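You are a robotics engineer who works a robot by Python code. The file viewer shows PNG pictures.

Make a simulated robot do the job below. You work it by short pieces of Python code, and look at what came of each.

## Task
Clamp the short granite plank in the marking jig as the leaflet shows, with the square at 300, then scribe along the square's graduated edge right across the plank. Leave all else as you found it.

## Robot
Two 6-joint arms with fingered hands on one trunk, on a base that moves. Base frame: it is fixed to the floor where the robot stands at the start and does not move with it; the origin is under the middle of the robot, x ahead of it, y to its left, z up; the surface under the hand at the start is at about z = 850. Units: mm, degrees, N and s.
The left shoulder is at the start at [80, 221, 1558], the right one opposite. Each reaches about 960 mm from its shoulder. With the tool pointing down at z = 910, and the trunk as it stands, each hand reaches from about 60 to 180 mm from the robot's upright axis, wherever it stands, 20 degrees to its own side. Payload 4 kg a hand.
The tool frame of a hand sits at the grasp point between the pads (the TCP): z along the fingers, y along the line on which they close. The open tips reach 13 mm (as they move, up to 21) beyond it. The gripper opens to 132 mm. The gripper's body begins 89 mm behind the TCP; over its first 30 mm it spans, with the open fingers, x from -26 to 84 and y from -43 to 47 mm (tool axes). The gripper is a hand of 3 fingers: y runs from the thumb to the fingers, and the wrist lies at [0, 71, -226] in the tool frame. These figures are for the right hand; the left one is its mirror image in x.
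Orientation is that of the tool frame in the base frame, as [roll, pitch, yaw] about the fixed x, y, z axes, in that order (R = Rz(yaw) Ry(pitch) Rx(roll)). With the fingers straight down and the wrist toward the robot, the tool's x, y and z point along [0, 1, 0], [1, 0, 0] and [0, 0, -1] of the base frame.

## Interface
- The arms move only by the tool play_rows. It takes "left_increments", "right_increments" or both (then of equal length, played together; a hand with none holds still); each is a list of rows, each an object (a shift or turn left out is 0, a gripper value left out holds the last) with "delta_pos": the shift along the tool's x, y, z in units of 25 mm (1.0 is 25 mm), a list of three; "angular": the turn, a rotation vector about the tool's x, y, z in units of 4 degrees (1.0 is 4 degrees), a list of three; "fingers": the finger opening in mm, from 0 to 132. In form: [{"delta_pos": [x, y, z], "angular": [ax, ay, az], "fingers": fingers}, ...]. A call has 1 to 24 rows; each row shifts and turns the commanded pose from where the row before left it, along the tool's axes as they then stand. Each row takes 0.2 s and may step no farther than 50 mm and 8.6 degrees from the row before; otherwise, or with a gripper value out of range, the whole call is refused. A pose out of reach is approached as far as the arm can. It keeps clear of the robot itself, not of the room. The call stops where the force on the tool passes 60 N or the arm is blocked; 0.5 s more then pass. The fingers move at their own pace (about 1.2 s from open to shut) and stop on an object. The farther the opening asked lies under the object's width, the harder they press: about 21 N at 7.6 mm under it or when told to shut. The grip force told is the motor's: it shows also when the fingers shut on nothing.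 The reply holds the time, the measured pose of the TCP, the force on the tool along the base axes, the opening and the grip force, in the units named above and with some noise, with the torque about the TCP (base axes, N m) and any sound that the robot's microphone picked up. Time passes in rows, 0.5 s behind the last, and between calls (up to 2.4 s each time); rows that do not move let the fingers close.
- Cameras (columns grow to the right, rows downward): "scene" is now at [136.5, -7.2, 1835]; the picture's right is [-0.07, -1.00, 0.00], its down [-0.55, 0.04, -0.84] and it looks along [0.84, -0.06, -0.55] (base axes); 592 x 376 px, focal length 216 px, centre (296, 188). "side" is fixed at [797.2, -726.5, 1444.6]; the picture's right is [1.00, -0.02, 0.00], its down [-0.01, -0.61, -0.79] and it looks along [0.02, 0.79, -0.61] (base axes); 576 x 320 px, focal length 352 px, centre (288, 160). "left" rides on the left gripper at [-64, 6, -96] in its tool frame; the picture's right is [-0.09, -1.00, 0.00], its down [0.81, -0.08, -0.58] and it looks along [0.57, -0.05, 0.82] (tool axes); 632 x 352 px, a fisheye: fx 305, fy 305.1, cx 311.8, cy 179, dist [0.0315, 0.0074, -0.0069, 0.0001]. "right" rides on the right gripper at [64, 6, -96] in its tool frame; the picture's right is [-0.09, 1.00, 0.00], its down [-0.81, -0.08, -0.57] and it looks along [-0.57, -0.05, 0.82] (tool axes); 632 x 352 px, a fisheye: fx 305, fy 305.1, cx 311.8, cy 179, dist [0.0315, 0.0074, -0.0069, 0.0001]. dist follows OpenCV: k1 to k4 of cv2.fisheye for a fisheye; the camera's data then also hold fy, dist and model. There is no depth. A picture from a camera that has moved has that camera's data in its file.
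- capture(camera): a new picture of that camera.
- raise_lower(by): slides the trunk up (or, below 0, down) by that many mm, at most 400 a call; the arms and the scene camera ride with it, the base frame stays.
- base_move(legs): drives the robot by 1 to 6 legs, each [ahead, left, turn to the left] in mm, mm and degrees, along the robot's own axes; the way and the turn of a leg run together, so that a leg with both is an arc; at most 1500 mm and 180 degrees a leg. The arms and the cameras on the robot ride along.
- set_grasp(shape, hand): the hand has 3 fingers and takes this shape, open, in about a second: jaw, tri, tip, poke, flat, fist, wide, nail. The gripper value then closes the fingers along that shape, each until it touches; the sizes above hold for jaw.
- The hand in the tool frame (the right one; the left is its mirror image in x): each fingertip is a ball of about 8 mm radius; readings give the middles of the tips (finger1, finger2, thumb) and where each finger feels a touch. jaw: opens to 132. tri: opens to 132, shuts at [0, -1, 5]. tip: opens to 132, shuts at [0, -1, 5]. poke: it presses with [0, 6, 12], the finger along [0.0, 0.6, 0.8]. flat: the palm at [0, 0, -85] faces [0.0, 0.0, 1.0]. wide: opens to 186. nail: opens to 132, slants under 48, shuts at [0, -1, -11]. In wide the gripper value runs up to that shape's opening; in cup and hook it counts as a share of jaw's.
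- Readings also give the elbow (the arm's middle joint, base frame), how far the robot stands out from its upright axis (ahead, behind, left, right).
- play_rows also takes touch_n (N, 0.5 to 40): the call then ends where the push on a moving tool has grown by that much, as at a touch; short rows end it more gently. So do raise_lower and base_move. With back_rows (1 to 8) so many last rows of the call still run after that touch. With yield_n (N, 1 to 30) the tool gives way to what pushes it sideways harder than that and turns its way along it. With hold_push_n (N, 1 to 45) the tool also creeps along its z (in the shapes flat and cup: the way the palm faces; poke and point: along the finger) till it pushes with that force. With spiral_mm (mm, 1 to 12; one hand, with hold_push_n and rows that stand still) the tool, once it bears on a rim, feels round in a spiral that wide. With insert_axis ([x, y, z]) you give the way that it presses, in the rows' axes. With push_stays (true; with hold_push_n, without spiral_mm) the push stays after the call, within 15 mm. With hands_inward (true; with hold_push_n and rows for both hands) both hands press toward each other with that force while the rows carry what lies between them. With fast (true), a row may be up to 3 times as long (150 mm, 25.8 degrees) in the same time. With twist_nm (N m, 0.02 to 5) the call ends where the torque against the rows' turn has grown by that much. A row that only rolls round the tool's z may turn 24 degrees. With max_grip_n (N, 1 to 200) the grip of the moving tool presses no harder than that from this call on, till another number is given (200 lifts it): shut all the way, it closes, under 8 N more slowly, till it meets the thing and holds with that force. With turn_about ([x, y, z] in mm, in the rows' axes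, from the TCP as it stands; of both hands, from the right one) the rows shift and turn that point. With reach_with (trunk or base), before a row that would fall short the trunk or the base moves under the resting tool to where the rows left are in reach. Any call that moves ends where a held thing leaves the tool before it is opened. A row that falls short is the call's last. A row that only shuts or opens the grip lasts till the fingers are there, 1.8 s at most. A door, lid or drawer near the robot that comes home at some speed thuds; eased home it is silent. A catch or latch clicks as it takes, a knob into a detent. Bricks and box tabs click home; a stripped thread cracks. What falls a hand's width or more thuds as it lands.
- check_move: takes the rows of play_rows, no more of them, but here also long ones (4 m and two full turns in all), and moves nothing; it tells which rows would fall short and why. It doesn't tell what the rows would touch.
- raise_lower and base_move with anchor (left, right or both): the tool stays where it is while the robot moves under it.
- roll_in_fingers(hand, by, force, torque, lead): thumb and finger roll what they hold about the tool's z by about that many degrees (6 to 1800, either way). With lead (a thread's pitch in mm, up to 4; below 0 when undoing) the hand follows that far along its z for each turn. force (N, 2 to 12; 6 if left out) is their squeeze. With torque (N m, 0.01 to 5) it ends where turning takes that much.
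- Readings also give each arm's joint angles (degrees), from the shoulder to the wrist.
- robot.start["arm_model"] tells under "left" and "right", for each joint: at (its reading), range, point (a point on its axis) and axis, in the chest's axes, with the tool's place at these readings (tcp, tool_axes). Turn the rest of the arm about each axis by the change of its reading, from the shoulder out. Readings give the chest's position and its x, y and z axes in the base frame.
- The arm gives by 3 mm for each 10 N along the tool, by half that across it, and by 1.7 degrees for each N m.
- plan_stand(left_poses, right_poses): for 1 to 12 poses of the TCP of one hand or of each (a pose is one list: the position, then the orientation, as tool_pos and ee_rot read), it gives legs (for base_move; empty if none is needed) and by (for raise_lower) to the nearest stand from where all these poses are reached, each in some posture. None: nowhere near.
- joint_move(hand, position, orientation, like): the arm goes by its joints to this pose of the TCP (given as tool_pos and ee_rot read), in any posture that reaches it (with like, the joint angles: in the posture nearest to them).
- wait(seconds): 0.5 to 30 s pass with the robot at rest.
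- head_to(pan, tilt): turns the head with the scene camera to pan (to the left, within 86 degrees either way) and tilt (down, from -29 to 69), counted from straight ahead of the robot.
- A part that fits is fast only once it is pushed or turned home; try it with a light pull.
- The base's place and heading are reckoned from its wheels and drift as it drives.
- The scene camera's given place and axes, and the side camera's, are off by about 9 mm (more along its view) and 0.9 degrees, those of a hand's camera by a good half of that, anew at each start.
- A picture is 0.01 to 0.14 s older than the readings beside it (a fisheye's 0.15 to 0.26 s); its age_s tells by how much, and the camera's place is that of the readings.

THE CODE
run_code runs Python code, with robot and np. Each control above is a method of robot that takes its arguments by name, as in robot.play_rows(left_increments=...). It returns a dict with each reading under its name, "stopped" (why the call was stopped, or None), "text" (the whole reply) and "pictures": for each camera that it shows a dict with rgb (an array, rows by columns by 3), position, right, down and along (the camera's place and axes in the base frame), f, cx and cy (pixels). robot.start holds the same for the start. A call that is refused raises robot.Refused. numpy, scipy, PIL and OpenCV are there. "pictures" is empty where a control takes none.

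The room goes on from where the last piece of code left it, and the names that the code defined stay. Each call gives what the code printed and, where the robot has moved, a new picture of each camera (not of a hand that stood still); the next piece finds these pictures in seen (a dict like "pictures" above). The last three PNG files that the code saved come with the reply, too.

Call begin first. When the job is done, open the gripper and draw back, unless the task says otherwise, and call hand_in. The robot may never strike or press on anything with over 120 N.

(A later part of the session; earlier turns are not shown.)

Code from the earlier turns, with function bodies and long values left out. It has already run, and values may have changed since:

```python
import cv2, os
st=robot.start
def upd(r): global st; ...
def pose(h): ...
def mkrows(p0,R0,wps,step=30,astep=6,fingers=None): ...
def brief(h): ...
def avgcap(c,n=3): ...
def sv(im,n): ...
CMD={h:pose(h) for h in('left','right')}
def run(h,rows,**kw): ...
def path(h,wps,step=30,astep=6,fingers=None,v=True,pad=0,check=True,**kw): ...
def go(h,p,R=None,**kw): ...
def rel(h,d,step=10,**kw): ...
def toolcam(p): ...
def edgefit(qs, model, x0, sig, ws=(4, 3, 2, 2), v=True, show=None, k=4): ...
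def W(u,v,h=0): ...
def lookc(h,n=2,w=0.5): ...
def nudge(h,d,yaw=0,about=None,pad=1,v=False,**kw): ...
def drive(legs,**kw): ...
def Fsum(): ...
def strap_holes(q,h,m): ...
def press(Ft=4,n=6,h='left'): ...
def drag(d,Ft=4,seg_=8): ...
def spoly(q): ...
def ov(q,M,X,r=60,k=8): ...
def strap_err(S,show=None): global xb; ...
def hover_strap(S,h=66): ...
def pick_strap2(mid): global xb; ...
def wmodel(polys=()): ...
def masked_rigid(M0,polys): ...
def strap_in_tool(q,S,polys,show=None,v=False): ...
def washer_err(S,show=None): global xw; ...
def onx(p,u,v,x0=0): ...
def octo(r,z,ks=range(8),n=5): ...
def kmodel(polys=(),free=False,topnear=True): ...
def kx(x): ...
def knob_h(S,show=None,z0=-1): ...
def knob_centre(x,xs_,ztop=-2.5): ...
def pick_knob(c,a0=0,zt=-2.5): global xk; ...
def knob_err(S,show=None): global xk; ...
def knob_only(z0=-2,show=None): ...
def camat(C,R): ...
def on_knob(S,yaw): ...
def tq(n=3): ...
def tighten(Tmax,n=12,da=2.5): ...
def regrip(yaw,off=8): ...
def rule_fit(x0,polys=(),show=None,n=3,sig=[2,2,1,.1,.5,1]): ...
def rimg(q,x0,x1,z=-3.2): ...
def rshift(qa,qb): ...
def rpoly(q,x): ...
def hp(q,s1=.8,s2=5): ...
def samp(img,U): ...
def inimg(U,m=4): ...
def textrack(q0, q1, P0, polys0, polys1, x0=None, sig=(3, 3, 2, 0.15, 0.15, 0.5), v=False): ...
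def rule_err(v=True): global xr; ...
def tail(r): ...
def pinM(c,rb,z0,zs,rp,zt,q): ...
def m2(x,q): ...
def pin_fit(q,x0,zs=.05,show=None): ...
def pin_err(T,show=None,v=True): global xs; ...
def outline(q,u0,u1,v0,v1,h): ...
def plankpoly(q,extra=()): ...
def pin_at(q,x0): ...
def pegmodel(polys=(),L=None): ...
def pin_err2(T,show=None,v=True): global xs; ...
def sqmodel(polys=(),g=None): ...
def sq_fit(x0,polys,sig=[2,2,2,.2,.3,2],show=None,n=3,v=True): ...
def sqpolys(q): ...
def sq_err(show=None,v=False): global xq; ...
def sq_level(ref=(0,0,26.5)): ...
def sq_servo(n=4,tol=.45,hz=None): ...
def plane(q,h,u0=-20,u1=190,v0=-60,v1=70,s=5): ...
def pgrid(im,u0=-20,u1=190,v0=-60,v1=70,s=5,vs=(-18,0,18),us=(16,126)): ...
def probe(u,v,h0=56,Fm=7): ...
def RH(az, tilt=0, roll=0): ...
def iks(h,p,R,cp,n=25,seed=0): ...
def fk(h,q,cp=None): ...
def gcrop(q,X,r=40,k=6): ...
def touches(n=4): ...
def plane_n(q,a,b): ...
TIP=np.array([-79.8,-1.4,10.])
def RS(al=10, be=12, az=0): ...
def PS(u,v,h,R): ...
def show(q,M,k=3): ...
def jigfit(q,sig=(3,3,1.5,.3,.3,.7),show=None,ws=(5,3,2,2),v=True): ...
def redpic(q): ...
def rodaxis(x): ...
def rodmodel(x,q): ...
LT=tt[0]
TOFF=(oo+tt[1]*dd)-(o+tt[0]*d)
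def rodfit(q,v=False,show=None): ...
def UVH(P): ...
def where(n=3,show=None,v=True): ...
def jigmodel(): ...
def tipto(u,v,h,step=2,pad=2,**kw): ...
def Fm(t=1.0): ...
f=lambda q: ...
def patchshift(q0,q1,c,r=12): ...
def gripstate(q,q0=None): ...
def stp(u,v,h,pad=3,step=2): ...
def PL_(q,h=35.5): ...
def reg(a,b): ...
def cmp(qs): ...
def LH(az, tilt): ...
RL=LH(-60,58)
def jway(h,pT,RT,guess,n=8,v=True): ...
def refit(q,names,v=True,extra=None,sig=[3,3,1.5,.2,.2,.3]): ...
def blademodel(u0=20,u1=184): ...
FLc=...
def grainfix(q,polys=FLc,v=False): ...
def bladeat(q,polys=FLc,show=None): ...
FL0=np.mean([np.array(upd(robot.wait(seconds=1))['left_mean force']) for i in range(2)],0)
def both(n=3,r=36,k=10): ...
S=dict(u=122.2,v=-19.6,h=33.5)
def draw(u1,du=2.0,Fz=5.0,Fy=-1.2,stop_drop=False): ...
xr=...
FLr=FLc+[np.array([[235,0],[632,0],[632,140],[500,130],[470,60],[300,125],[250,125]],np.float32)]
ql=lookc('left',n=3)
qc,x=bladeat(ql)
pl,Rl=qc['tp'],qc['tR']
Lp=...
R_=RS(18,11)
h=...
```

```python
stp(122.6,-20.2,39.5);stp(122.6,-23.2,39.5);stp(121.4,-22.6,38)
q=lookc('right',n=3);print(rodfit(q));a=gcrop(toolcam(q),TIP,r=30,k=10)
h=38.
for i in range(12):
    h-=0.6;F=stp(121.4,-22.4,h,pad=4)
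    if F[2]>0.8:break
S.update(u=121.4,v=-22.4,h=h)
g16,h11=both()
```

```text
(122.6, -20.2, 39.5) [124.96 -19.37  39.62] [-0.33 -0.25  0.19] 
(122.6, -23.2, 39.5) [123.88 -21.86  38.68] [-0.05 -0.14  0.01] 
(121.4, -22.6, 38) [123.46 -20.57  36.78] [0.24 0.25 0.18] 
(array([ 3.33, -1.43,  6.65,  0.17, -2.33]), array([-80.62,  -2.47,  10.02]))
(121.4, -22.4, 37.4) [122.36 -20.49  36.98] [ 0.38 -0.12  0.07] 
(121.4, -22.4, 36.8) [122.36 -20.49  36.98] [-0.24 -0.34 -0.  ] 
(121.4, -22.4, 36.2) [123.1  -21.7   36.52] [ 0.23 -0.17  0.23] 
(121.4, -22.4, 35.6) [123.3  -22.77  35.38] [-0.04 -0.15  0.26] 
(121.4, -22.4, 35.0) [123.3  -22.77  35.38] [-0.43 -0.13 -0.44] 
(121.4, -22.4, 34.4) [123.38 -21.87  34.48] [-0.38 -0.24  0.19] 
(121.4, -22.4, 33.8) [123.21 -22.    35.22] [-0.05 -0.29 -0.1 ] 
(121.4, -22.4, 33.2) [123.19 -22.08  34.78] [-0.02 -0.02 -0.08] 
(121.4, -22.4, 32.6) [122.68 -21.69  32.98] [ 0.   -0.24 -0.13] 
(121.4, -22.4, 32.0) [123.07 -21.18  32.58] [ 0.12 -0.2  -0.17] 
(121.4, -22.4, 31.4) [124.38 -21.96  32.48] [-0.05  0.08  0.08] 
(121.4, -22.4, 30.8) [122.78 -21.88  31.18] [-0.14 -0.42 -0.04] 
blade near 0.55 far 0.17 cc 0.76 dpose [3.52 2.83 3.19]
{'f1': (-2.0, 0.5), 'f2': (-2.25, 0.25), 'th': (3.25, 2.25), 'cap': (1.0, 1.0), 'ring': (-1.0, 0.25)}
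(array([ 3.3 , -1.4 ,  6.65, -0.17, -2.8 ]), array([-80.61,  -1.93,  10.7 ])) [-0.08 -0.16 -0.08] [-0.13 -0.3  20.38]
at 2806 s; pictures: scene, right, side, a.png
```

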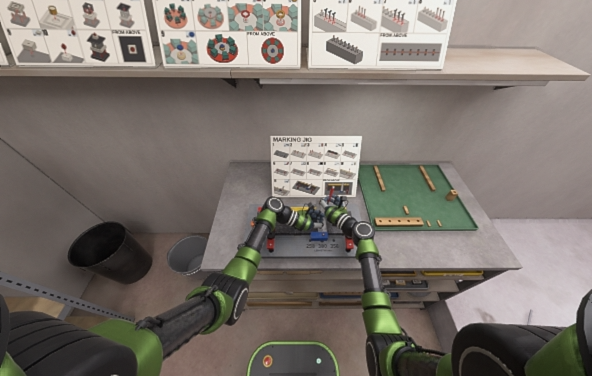

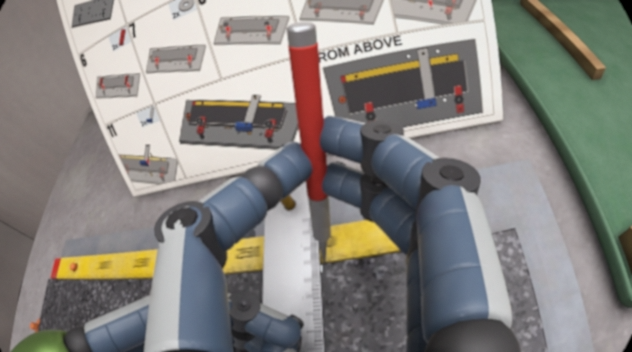

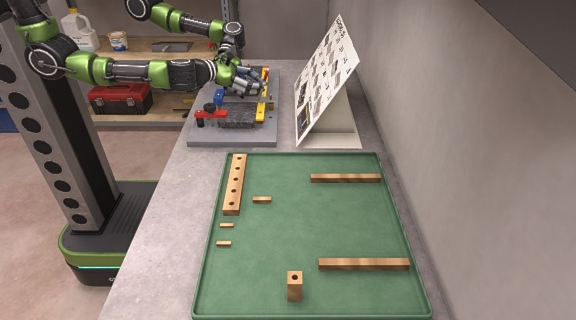

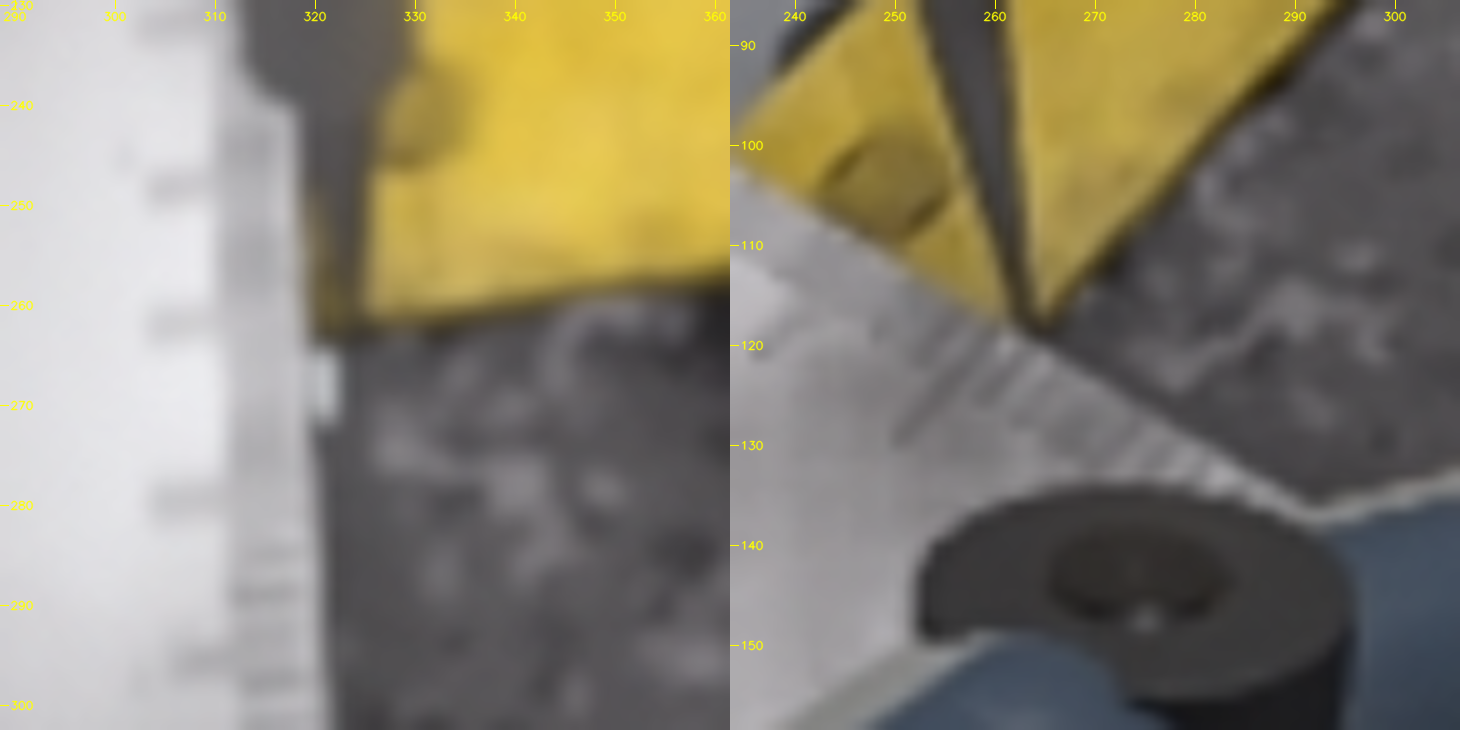

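```python
stp(121.4,-22.4,36.5);stp(119.7,-21.0,36.5)
h=36.5
for i in range(8):
    h-=0.6;F=stp(119.7,-21.0,h,pad=4)
    if F[2]>0.8:break
S.update(u=119.7,v=-21.0,h=h)
g17,h12=both()
```

```text
(121.4, -22.4, 36.5) [123.58 -21.57  36.18] [-0.21 -0.25  0.08] 
(119.7, -21.0, 36.5) [120.53 -19.02  35.78] [ 0.08 -0.1   0.07] 
(119.7, -21.0, 35.9) [120.53 -19.02  35.78] [ 0.05 -0.42 -0.42] 
(119.7, -21.0, 35.3) [120.73 -19.12  35.58] [ 0.   -0.02  0.09] 
(119.7, -21.0, 34.7) [120.73 -19.12  35.58] [-0.12 -0.08  0.18] 
(119.7, -21.0, 34.1) [120.73 -19.12  35.58] [-0.09 -0.29 -0.16] 
(119.7, -21.0, 33.5) [121.04 -19.21  35.38] [ 0.08 -0.43  0.16] 
(119.7, -21.0, 32.9) [121.25 -20.01  34.38] [ 0.08 -0.18  0.8 ] 
(119.7, -21.0, 32.3) [121.55 -20.2   33.88] [ 0.64 -0.45  2.22] 
blade near 0.62 far 0.17 cc 0.77 dpose [3.56 2.9  3.32]
{'f1': (-2.0, 0.5), 'f2': (-2.25, 0.5), 'th': (3.25, 2.0), 'cap': (2.0, -0.75), 'ring': (-1.25, 0.25)}
(array([ 3.74, -1.49,  6.36,  0.14, -2.12]), array([-80.22,  -2.49,   9.42])) [ 0.79 -0.61  3.  ] [ 0.37  0.3  20.15]
at 2817 s; pictures: scene, side, a.png
```

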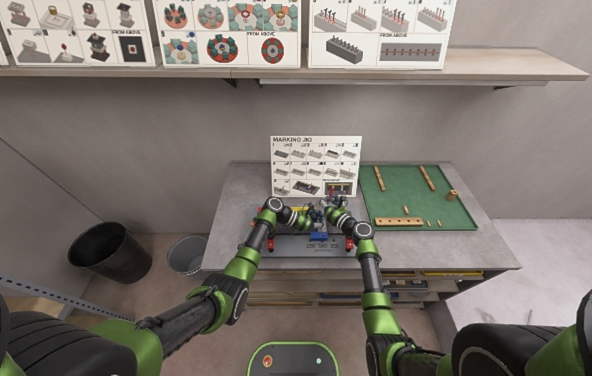

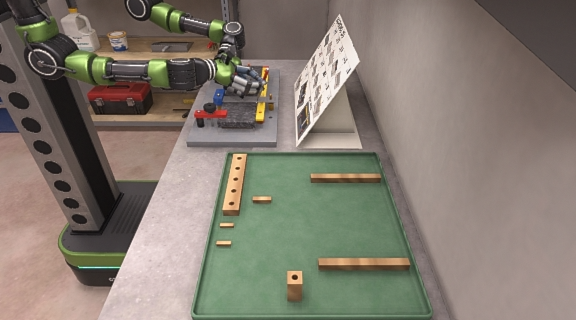

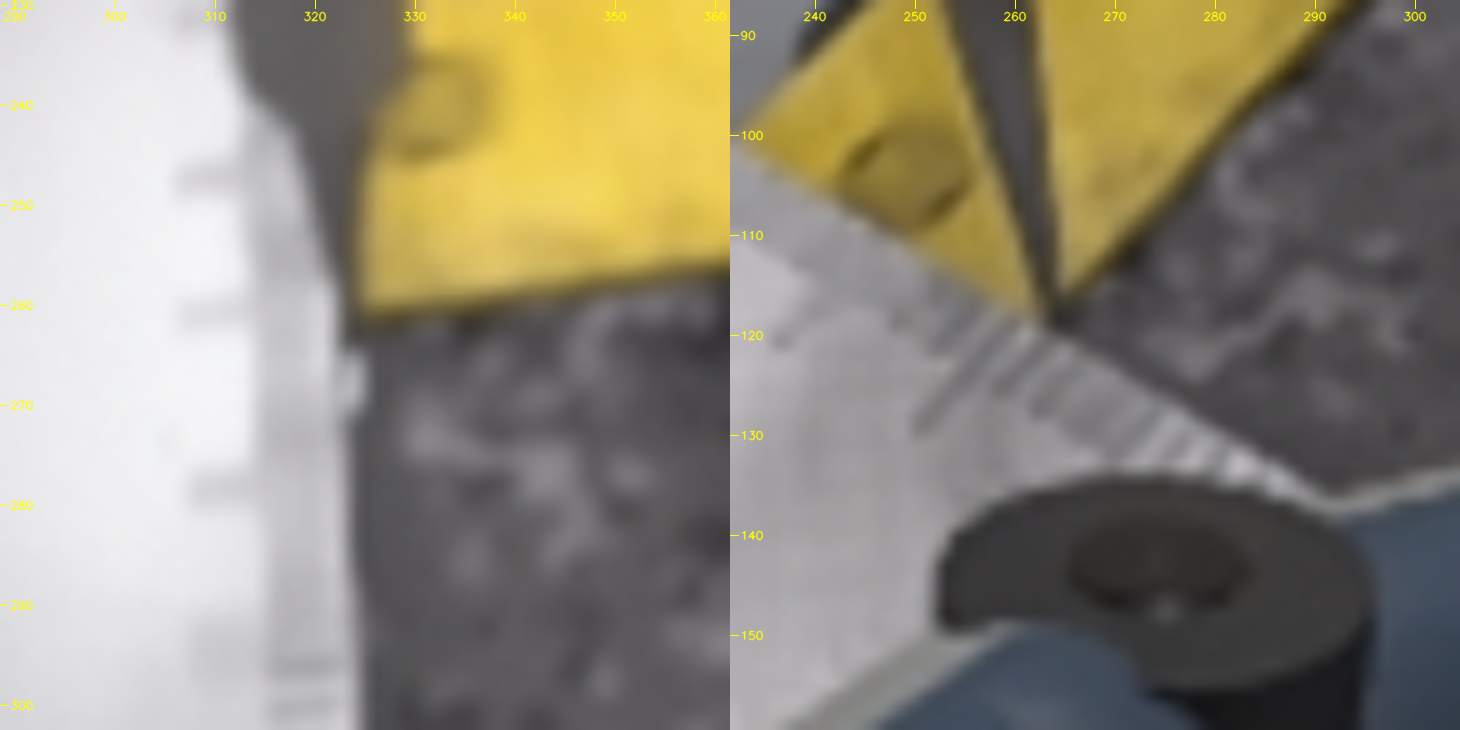

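```python
S['h']-=0.4;S['v']+=0.3;stp(S['u'],S['v'],S['h'],pad=4)
draw(100,du=2.0,Fz=4.6,Fy=-1.1)
g18,h13=both()
```

```text
(119.7, -20.7, 31.9) [122.05 -19.8   34.08] [ 0.63 -0.63  3.11] 
117.7 -20.70 31.90 [121.37 -20.64  33.35] [ 1.27 -0.51  3.9 ] L 20.1 5.2 
115.7 -20.58 31.82 [118.47 -20.49  33.65] [ 0.96 -0.74  3.41] L 19.8 5.2 
113.7 -20.51 31.67 [114.65 -20.54  34.11] [ 1.77 -0.57  4.27] L 19.7 5.2 
111.7 -20.40 31.63 [115.31 -19.42  34.17] [ 1.79 -1.21  5.55] L 19.9 5.2 
109.7 -20.43 31.75 [112.53 -20.17  34.17] [ 2.14 -0.88  6.57] L 19.6 5.2 
107.7 -20.38 31.98 [109.13 -20.53  34.67] [ 1.72 -1.79  8.13] L 19.1 5.2 
105.7 -20.52 32.41 [108.58 -20.14  35.6 ] [ 1.22 -1.17  6.18] L 19.4 5.2 
103.7 -20.53 32.59 [104.68 -19.71  35.5 ] [ 1.39 -1.04  5.75] L 19.6 5.2 
101.7 -20.52 32.73 [103.45 -21.54  36.07] [ 1.36 -1.28  7.61] L 19.1 5.5 
100.0 -20.56 33.09 [101.62 -20.81  37.15] [ 1.02 -0.67  5.06] L 19.8 5.5 
blade near 0.38 far 0.78 cc 0.52 dpose [3.62 2.83 3.25]
{'f1': (-2.0, 0.5), 'f2': (-2.75, 0.25), 'th': (4.0, 2.5), 'cap': (8.0, 8.0), 'ring': (-2.5, -6.75)}
(array([  4.06,  -1.17,   6.32,   0.35, -14.72]), array([-77.31,  -2.45,  27.18])) [ 0.49 -1.14  5.03] [-0.07 -0.08 19.71]
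at 2830 s; pictures: scene, right, side, a.png
```

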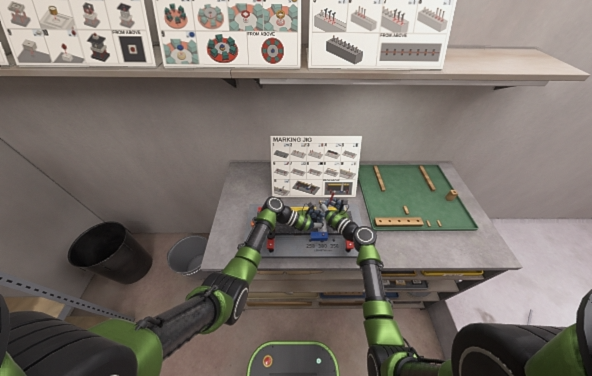

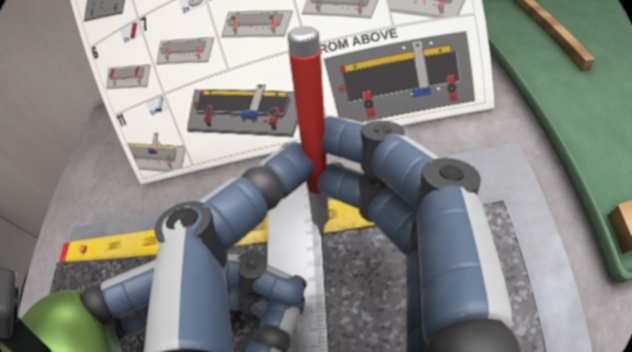

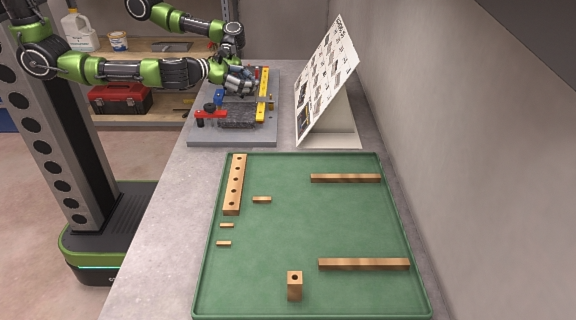

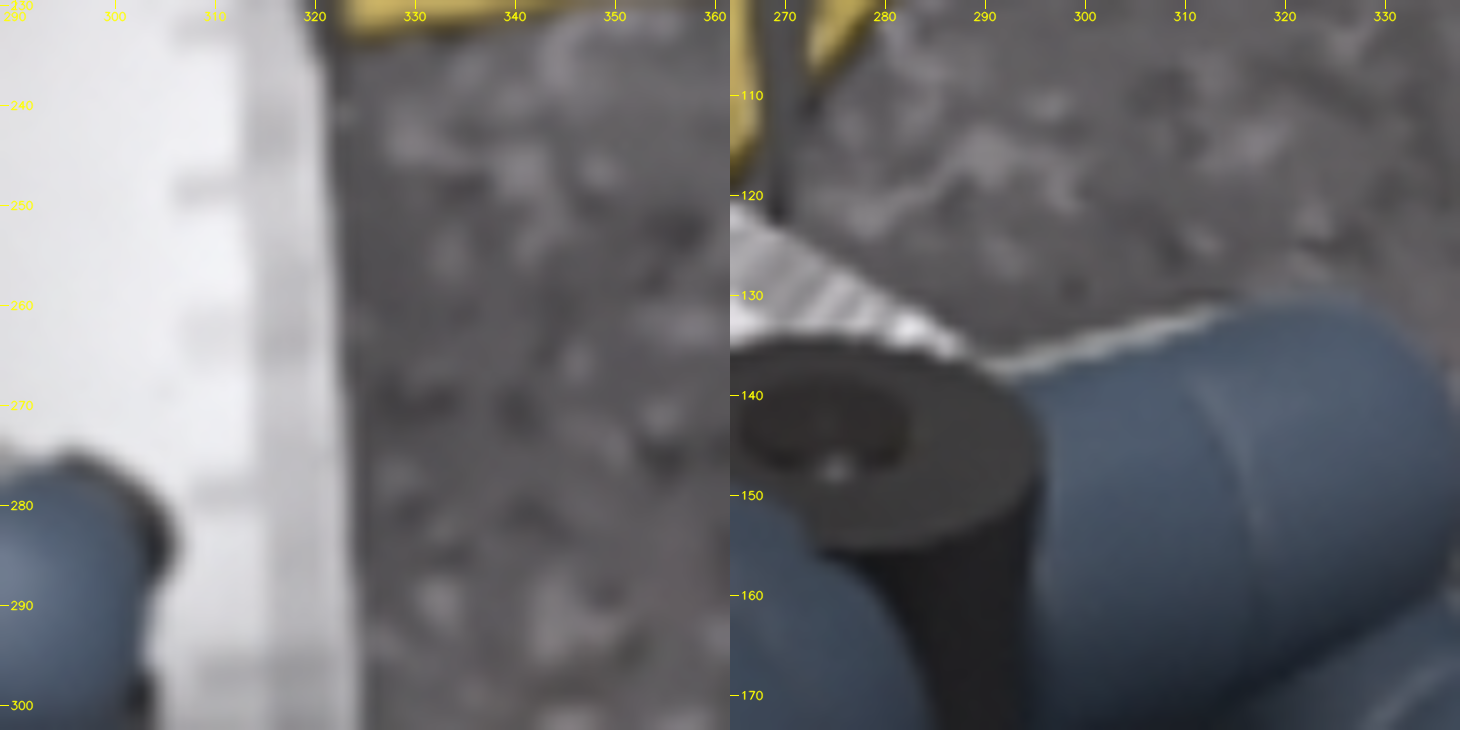

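```python
touches(2)
for i in range(12):
    S['u']+=2.0;F=stp(S['u'],S['v'],S['h'],pad=3)
    q=lookc('right',n=2)
    x=edgefit(redpic(q),rodmodel,xr if i else np.array([4,-1.2,6.3,.3,-13.]),[3,2,.15,3,6],ws=(5,3,2,2),v=False);xr=x;print('   ',xr)
    S['h']+=np.clip((F[2]-4.0)*.15,-.5,.4)
    if xr[4]>-2.4:break
g19,h14=both();touches(2)
```

```text
[[10.2, 4.7, 3.5], [-11.3, 4.4, 5.1], [-0.4, -5.2, 4.0]] [[12.1, 8.3, 4.2], [-12.3, 7.7, 3.6], [0.5, -9.3, 2.9]] [0.81, -0.84, 4.55] 5.5
(np.float64(102.0), np.float64(-20.5), np.float64(33.1)) [102.52 -20.99  35.55] [ 0.92 -0.62  4.71] 
    [  4.02  -1.17   6.5    0.43 -13.29]
(np.float64(104.0), np.float64(-20.5), np.float64(33.3)) [103.74 -19.88  36.69] [ 0.21 -1.12  4.25] 
    [  3.89  -1.19   6.81   0.22 -11.9 ]
(np.float64(106.0), np.float64(-20.5), np.float64(33.3)) [106.86 -20.73  34.99] [-0.02 -0.53  3.42] 
    [  3.83  -1.18   7.06   0.37 -10.11]
(np.float64(108.0), np.float64(-20.5), np.float64(33.2)) [107.39 -19.81  35.13] [-0.6  -1.18  5.34] 
    [ 3.97 -1.19  7.19  0.39 -8.61]
(np.float64(110.0), np.float64(-20.5), np.float64(33.4)) [110.15 -19.98  35.22] [-0.23 -0.74  4.58] 
    [ 3.92 -1.09  7.5   0.88 -7.06]
(np.float64(112.0), np.float64(-20.5), np.float64(33.5)) [111.71 -19.93  35.41] [-1.04 -0.77  2.96] 
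    [ 3.79 -1.22  7.77  0.95 -5.96]
(np.float64(114.0), np.float64(-20.5), np.float64(33.3)) [113.76 -20.91  34.42] [-1.09 -0.7   2.15] 
    [ 3.59 -1.19  7.96  0.94 -6.4 ]
(np.float64(116.0), np.float64(-20.5), np.float64(33.1)) [115.67 -18.59  34.28] [-0.52 -0.52  1.47] 
    [  3.23  -1.43   7.97  -0.83 -12.29]
(np.float64(118.0), np.float64(-20.5), np.float64(32.7)) [118.58 -19.14  34.78] [-0.48 -0.45  2.15] 
    [  3.36  -1.43   7.98  -0.35 -11.39]
(np.float64(120.0), np.float64(-20.5), np.float64(32.4)) [119.35 -21.25  34.44] [-0.58  0.24  3.32] 
    [ 3.38 -1.4   8.05  0.51 -9.96]
(np.float64(122.0), np.float64(-20.5), np.float64(32.3)) [122.83 -22.17  33.48] [-0.46 -0.68  4.08] 
    [ 3.43 -1.62  8.07  0.79 -8.28]
(np.float64(124.0), np.float64(-20.5), np.float64(32.3)) [122.25 -20.16  33.82] [-1.05 -0.5   2.67] 
    [ 3.29 -1.54  8.11  0.43 -7.9 ]
blade near 0.63 far 0.74 cc 0.80 dpose [3.61 2.79 3.09]
{'f1': (-2.0, 0.5), 'f2': (-2.75, 0.0), 'th': (3.25, 2.5), 'cap': (2.75, 5.25), 'ring': (-2.75, -4.0)}
(array([ 3.84, -1.52,  7.02,  0.55, -9.21]), array([-79.11,  -3.1 ,  20.31])) [-0.78 -0.14  1.91] [ 0.38 -0.07 19.55]
[[11.4, 5.4, 2.6], [-10.7, 3.8, 5.0], [0.1, -5.4, 4.0]] [[11.6, 7.5, 3.9], [-11.7, 7.7, 3.6], [0.5, -9.3, 2.9]] [-0.61, -0.34, 1.82] 5.6
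at 2853 s; pictures: scene, right, side, a.png
```

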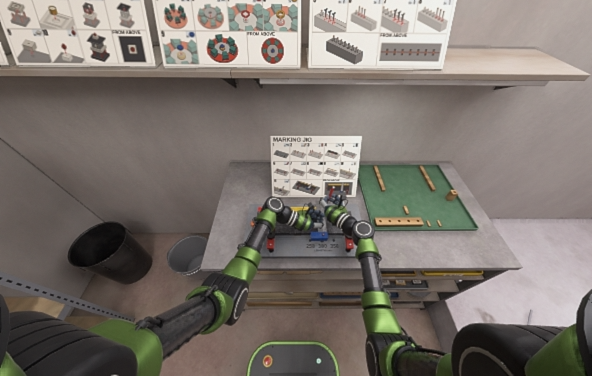

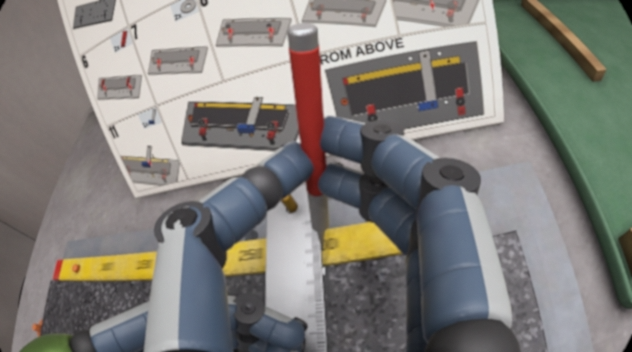

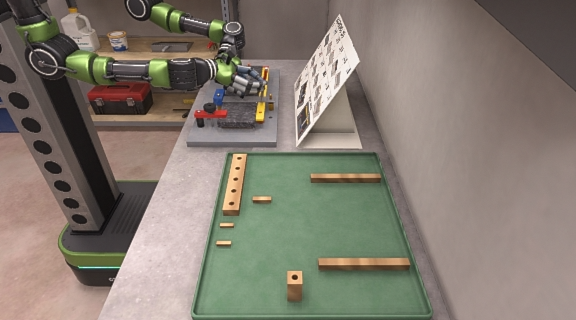

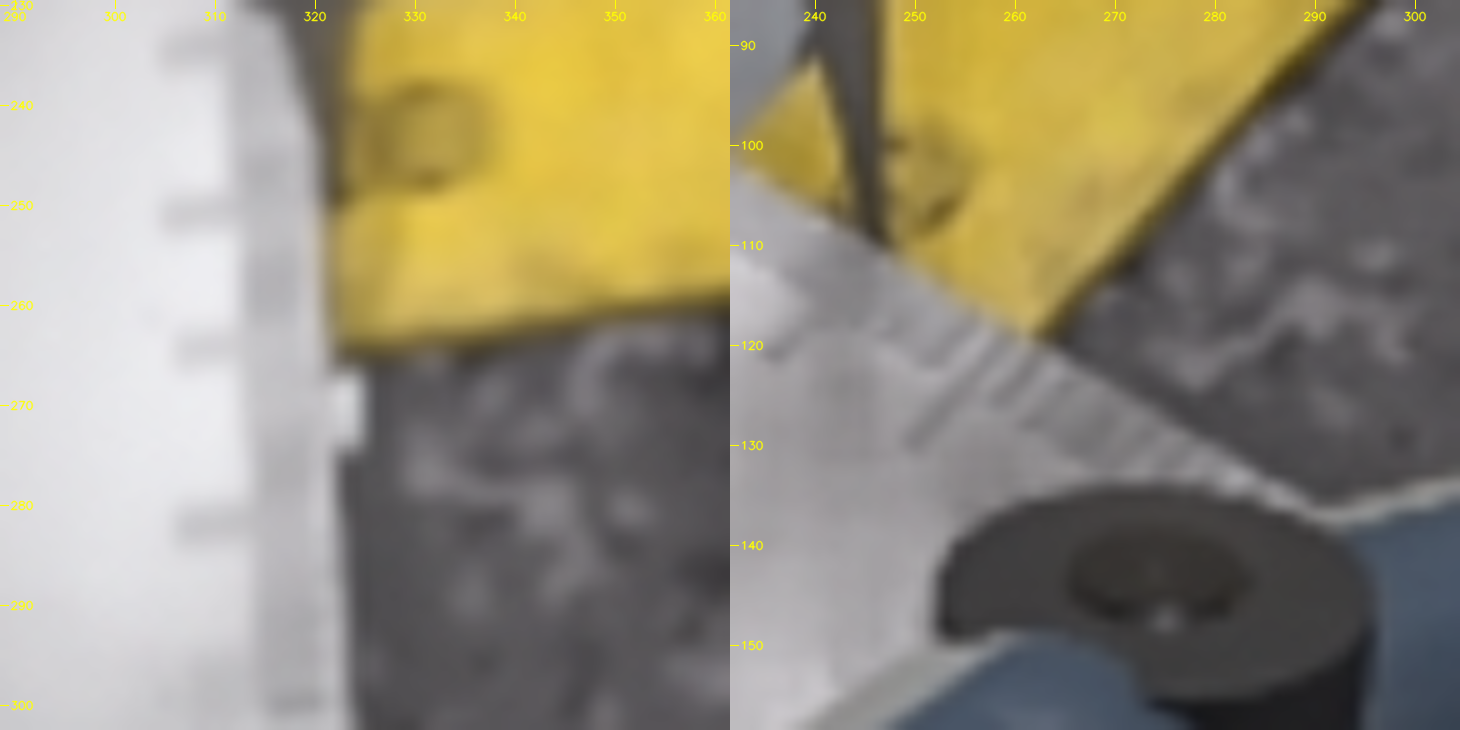

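```python
stp(S['u'],S['v']-1,S['h']+3);stp(S['u'],S['v']-4,S['h']+12)
path('right',[(PS(110,-45,70,R_),R_)],step=6,v=False)
q=lookc('right',n=4);touches(3)
def rodfit2(q,x0,show=None):
    x=edgefit(redpic(q),rodmodel,x0,[3,2,.3,3,6],ws=(6,4,2,2),v=False,show=show,k=4);o,d=rodaxis(x);return x,o+LT*d+TOFF
xr,t=rodfit2(q,np.array([3.5,-1.4,7,0,-12.]),show='b.png');print(xr,t)
sv(cv2.resize(q['rgb'],None,fx=3,fy=3,interpolation=cv2.INTER_CUBIC),'a.png')
```

```text
(np.float64(124.0), np.float64(-21.5), np.float64(35.1)) [123.11 -21.06  36.48] [ 0.08 -0.08 -0.  ] 
(np.float64(124.0), np.float64(-24.5), np.float64(44.1)) [124.65 -23.33  44.78] [-0.39  0.15  0.09] 
[[11.3, 4.1, 3.1], [-11.0, 3.6, 5.2], [0.0, -4.8, 3.9]] [[11.6, 7.5, 3.9], [-11.7, 7.7, 3.6], [0.5, -9.3, 2.9]] [-0.48, 0.06, -0.23] 5.6
[  3.61  -1.38   6.97  -0.63 -13.24] [-78.25  -1.27  25.84]
at 2859 s; pictures: scene, right, side, b.png, a.png
```

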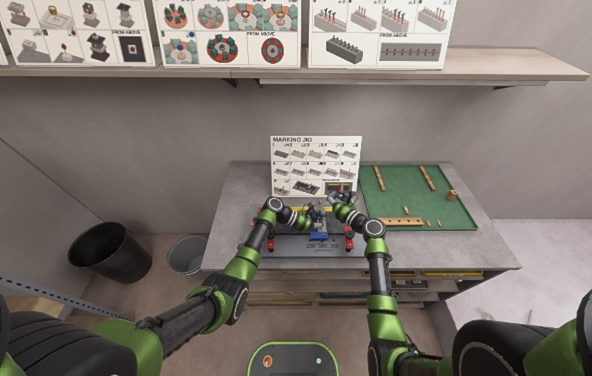

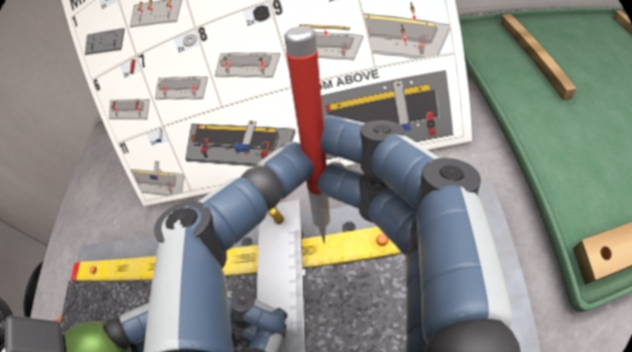

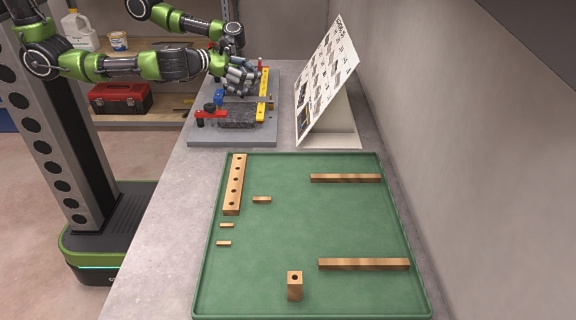

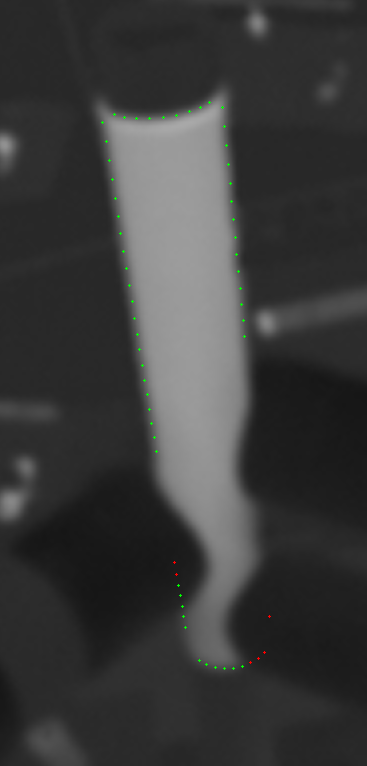

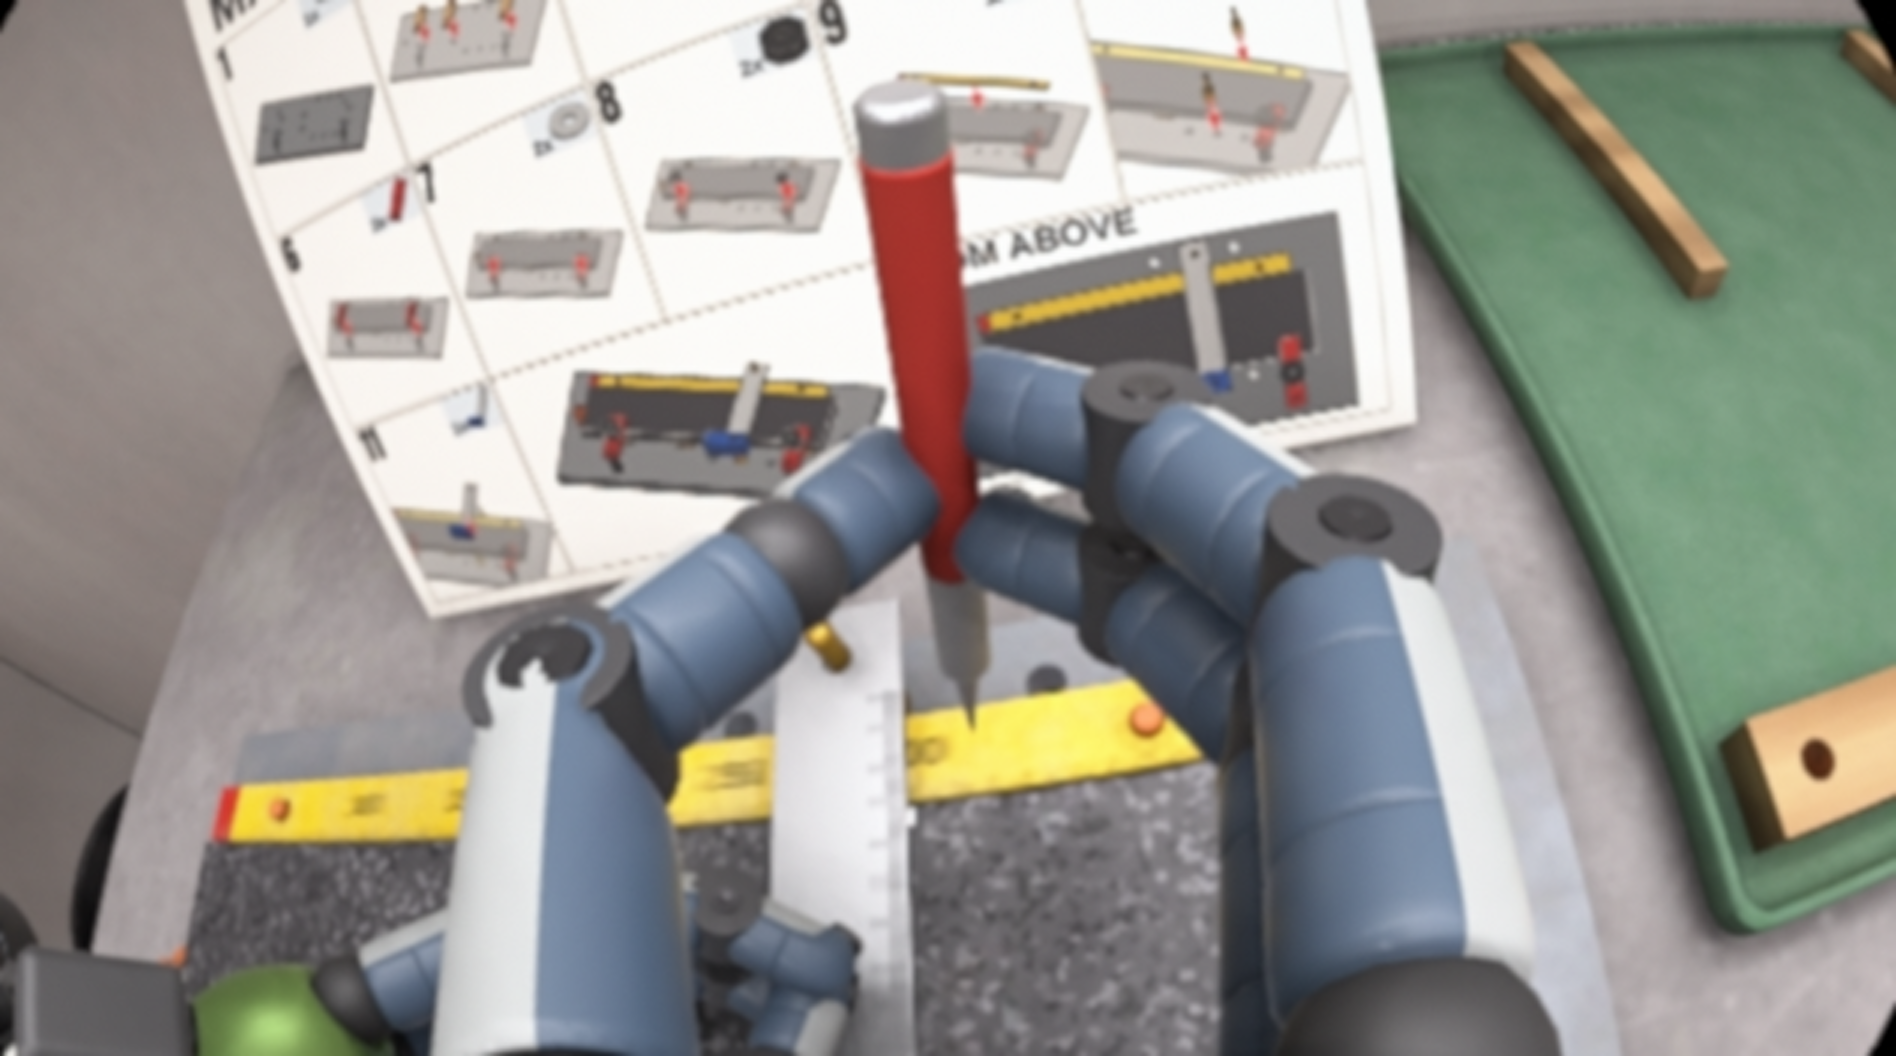

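```python
go('right',[640,200,1075],RH(0,13),step=8,astep=2)
# ease the left hand off along the way it pressed
for i in range(12):
    F=np.array(st['left_mean force'])-FL0
    if F[2]<0.7 and i>0:break
    nudge('left',[np.clip(F[0]*.2,-.4,.4),np.clip(F[1]*.3,-.5,.6),1.3],pad=2,check=False)
print(np.array(st['left_mean force'])-FL0)
rel('left',[0,0,10],step=3,v=False)
ql=lookc('left',n=3);qc,x=bladeat(ql)
path('left',[(W(70,10,120),RL),(W(40,120,220),RL)],step=15)
go('right',[613,233,1080],RH(0,13),step=8,astep=2)
```

```text
right: t=2862.9 pos=[641.5, 200.5, 1076.7] rot=[-178.6, -77.1, -1.4] F=[-0.2, 0.5, -0.1] T=[0.0, -0.01, 0.02] w=5.6 gf=21.2 q=[17.7, -12.6, 0.0, 114.8, 72.3, -63.0, 27.7] stop=None
Traceback (most recent call last):
  File "code284", line 4, in <module>
    F=np.array(st['left_mean force'])-FL0
               ~~^^^^^^^^^^^^^^^^^^^
KeyError: 'left_mean force'
at 2863 s; pictures: scene, right, side
```

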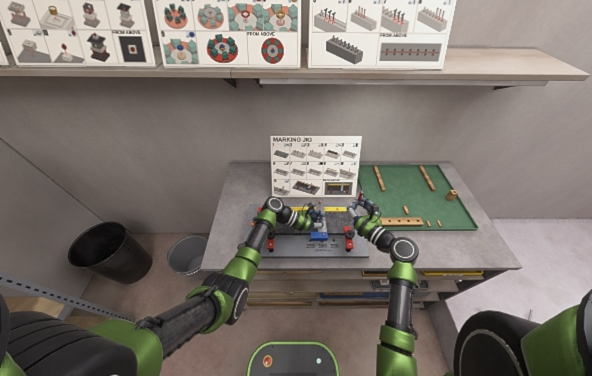

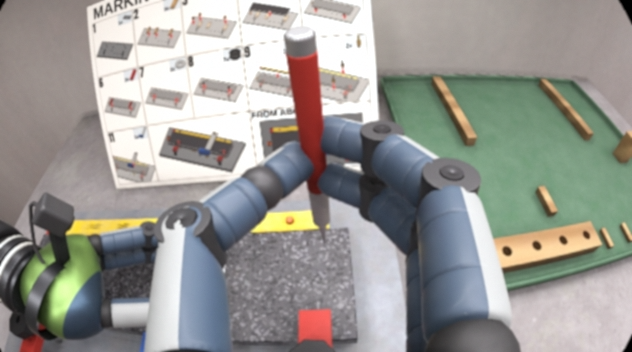

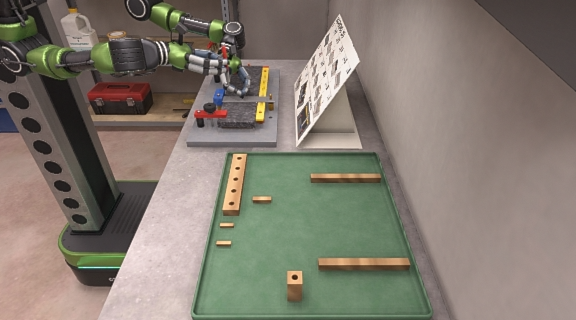

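```python
def leftoff():
    upd(robot.wait(seconds=.5))
    for i in range(14):
        F=np.array(st['left_mean force'])-FL0
        if F[2]<0.7:break
        p,R=CMD['left'];path_=[(p+np.array([np.clip(F[0]*.2,-.4,.4),np.clip(F[1]*.3,-.5,.6),1.3]),R)]
        run('left',mkrows(p,R,path_,8)+[{}]*3);print(np.array(st['left_mean force'])-FL0,end=' ')
    rel('left',[0,0,10],step=3,v=False)
    ql=lookc('left',n=3);return bladeat(ql)
qc,x=leftoff()
path('left',[(W(70,10,120),RL),(W(50,110,210),RL)],step=15)
go('right',[613,233,1080],RH(0,13),step=8,astep=2)
```

```text
[-0.82  0.45 18.48] [-0.48  0.62 16.32] [ 0.64  0.51 14.61] [ 0.09  0.18 12.76] [-0.28 -0.32  9.12] [0.03 0.11 8.42] [ 0.04 -0.79  4.7 ] [0.05 0.07 2.65] [-0.03 -0.17  0.71] [-0.04 -0.25 -0.08] blade near 0.84 far 0.53 cc 0.98 dpose [ 1.6   3.1  -1.66]
left: t=2877.4 pos=[649.7, 432.9, 1081.8] rot=[179.9, 57.8, 120.1] F=[0.2, 0.7, -0.3] T=[-0.01, 0.01, 0.03] w=0.2 gf=21.4 q=[-3.1, 15.1, 0.0, 96.3, 70.3, -107.6, 38.0] stop=None
right: t=2879.3 pos=[614.8, 232.6, 1081.0] rot=[-178.6, -77.0, -1.4] F=[-0.2, -0.9, -0.5] T=[0.0, 0.01, 0.0] w=5.6 gf=20.9 q=[13.2, -18.1, 0.0, 120.2, 70.7, -58.7, 29.2] stop=None
at 2879 s; pictures: scene, right, left, side
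```

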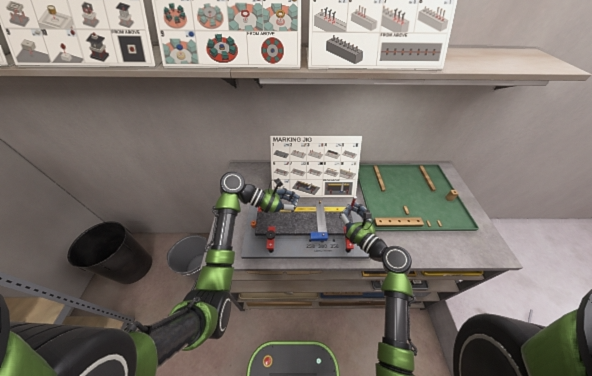

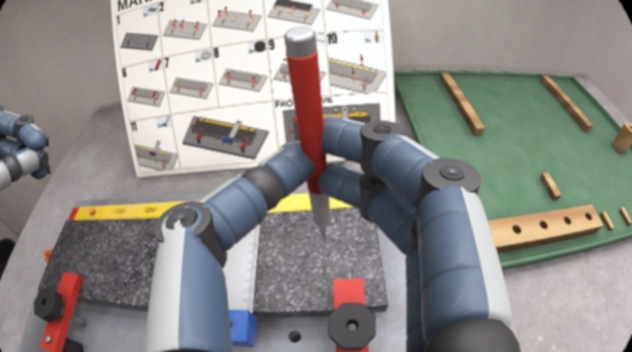

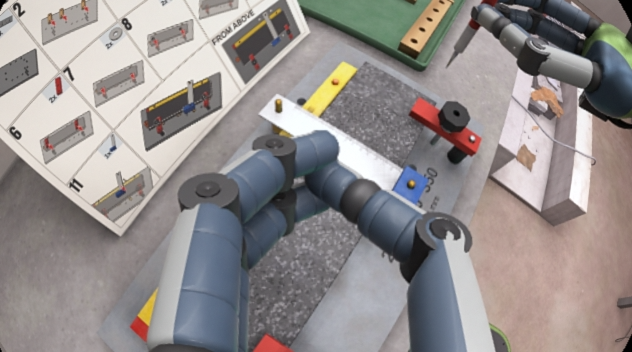

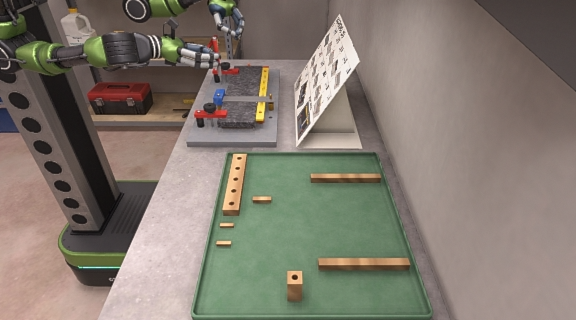

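```python
BASE_SCR=list(st['robot x, y, heading']);LEFT_UP=CMD['left']
drive([[0,-552,0],[110,0,0]])
touches(1);print(brief('right'))
go('right',[775,-345,1030],RH(0,13),step=8,astep=2,pad=1)
q=lookc('right',n=4);xr,t=rodfit2(q,xr);print(xr,t)
s=avgcap('side',5)
sv(cv2.resize(q['rgb'],None,fx=3,fy=3,interpolation=cv2.INTER_CUBIC),'a.png');k1=q
sv(gcrop(s,pose('right')[0]+[15,0,-50],r=55,k=9),'b.png')
```

```text
base [164.5, -132.6, -1.1] None
[[11.1, 3.9, 3.2], [-9.9, 4.0, 5.4], [-0.2, -5.7, 3.5]] [[11.6, 7.5, 3.9], [-11.7, 7.7, 3.6], [0.5, -9.3, 2.9]] [0.0, 0.23, -0.66] 5.6
right: t=2885.4 pos=[715.0, -344.4, 1080.0] rot=[179.8, -76.8, 0.2] F=[0.4, 1.1, 0.1] T=[0.02, -0.02, -0.02] w=5.6 gf=21.0 q=[13.1, -18.1, 0.0, 120.2, 70.3, -58.7, 29.2] stop=None
right: t=2888.3 pos=[773.9, -344.2, 1030.0] rot=[179.8, -76.8, 0.2] F=[0.1, -0.5, -0.2] T=[-0.01, -0.02, -0.02] w=5.6 gf=21.2 q=[10.4, -9.6, 0.0, 104.6, 73.9, -54.0, 22.1] stop=None
[  4.56  -1.5    5.25  -0.33 -15.33] [-76.6   -1.82  26.93]
at 2889 s; pictures: scene, right, left, side, a.png, b.png
```

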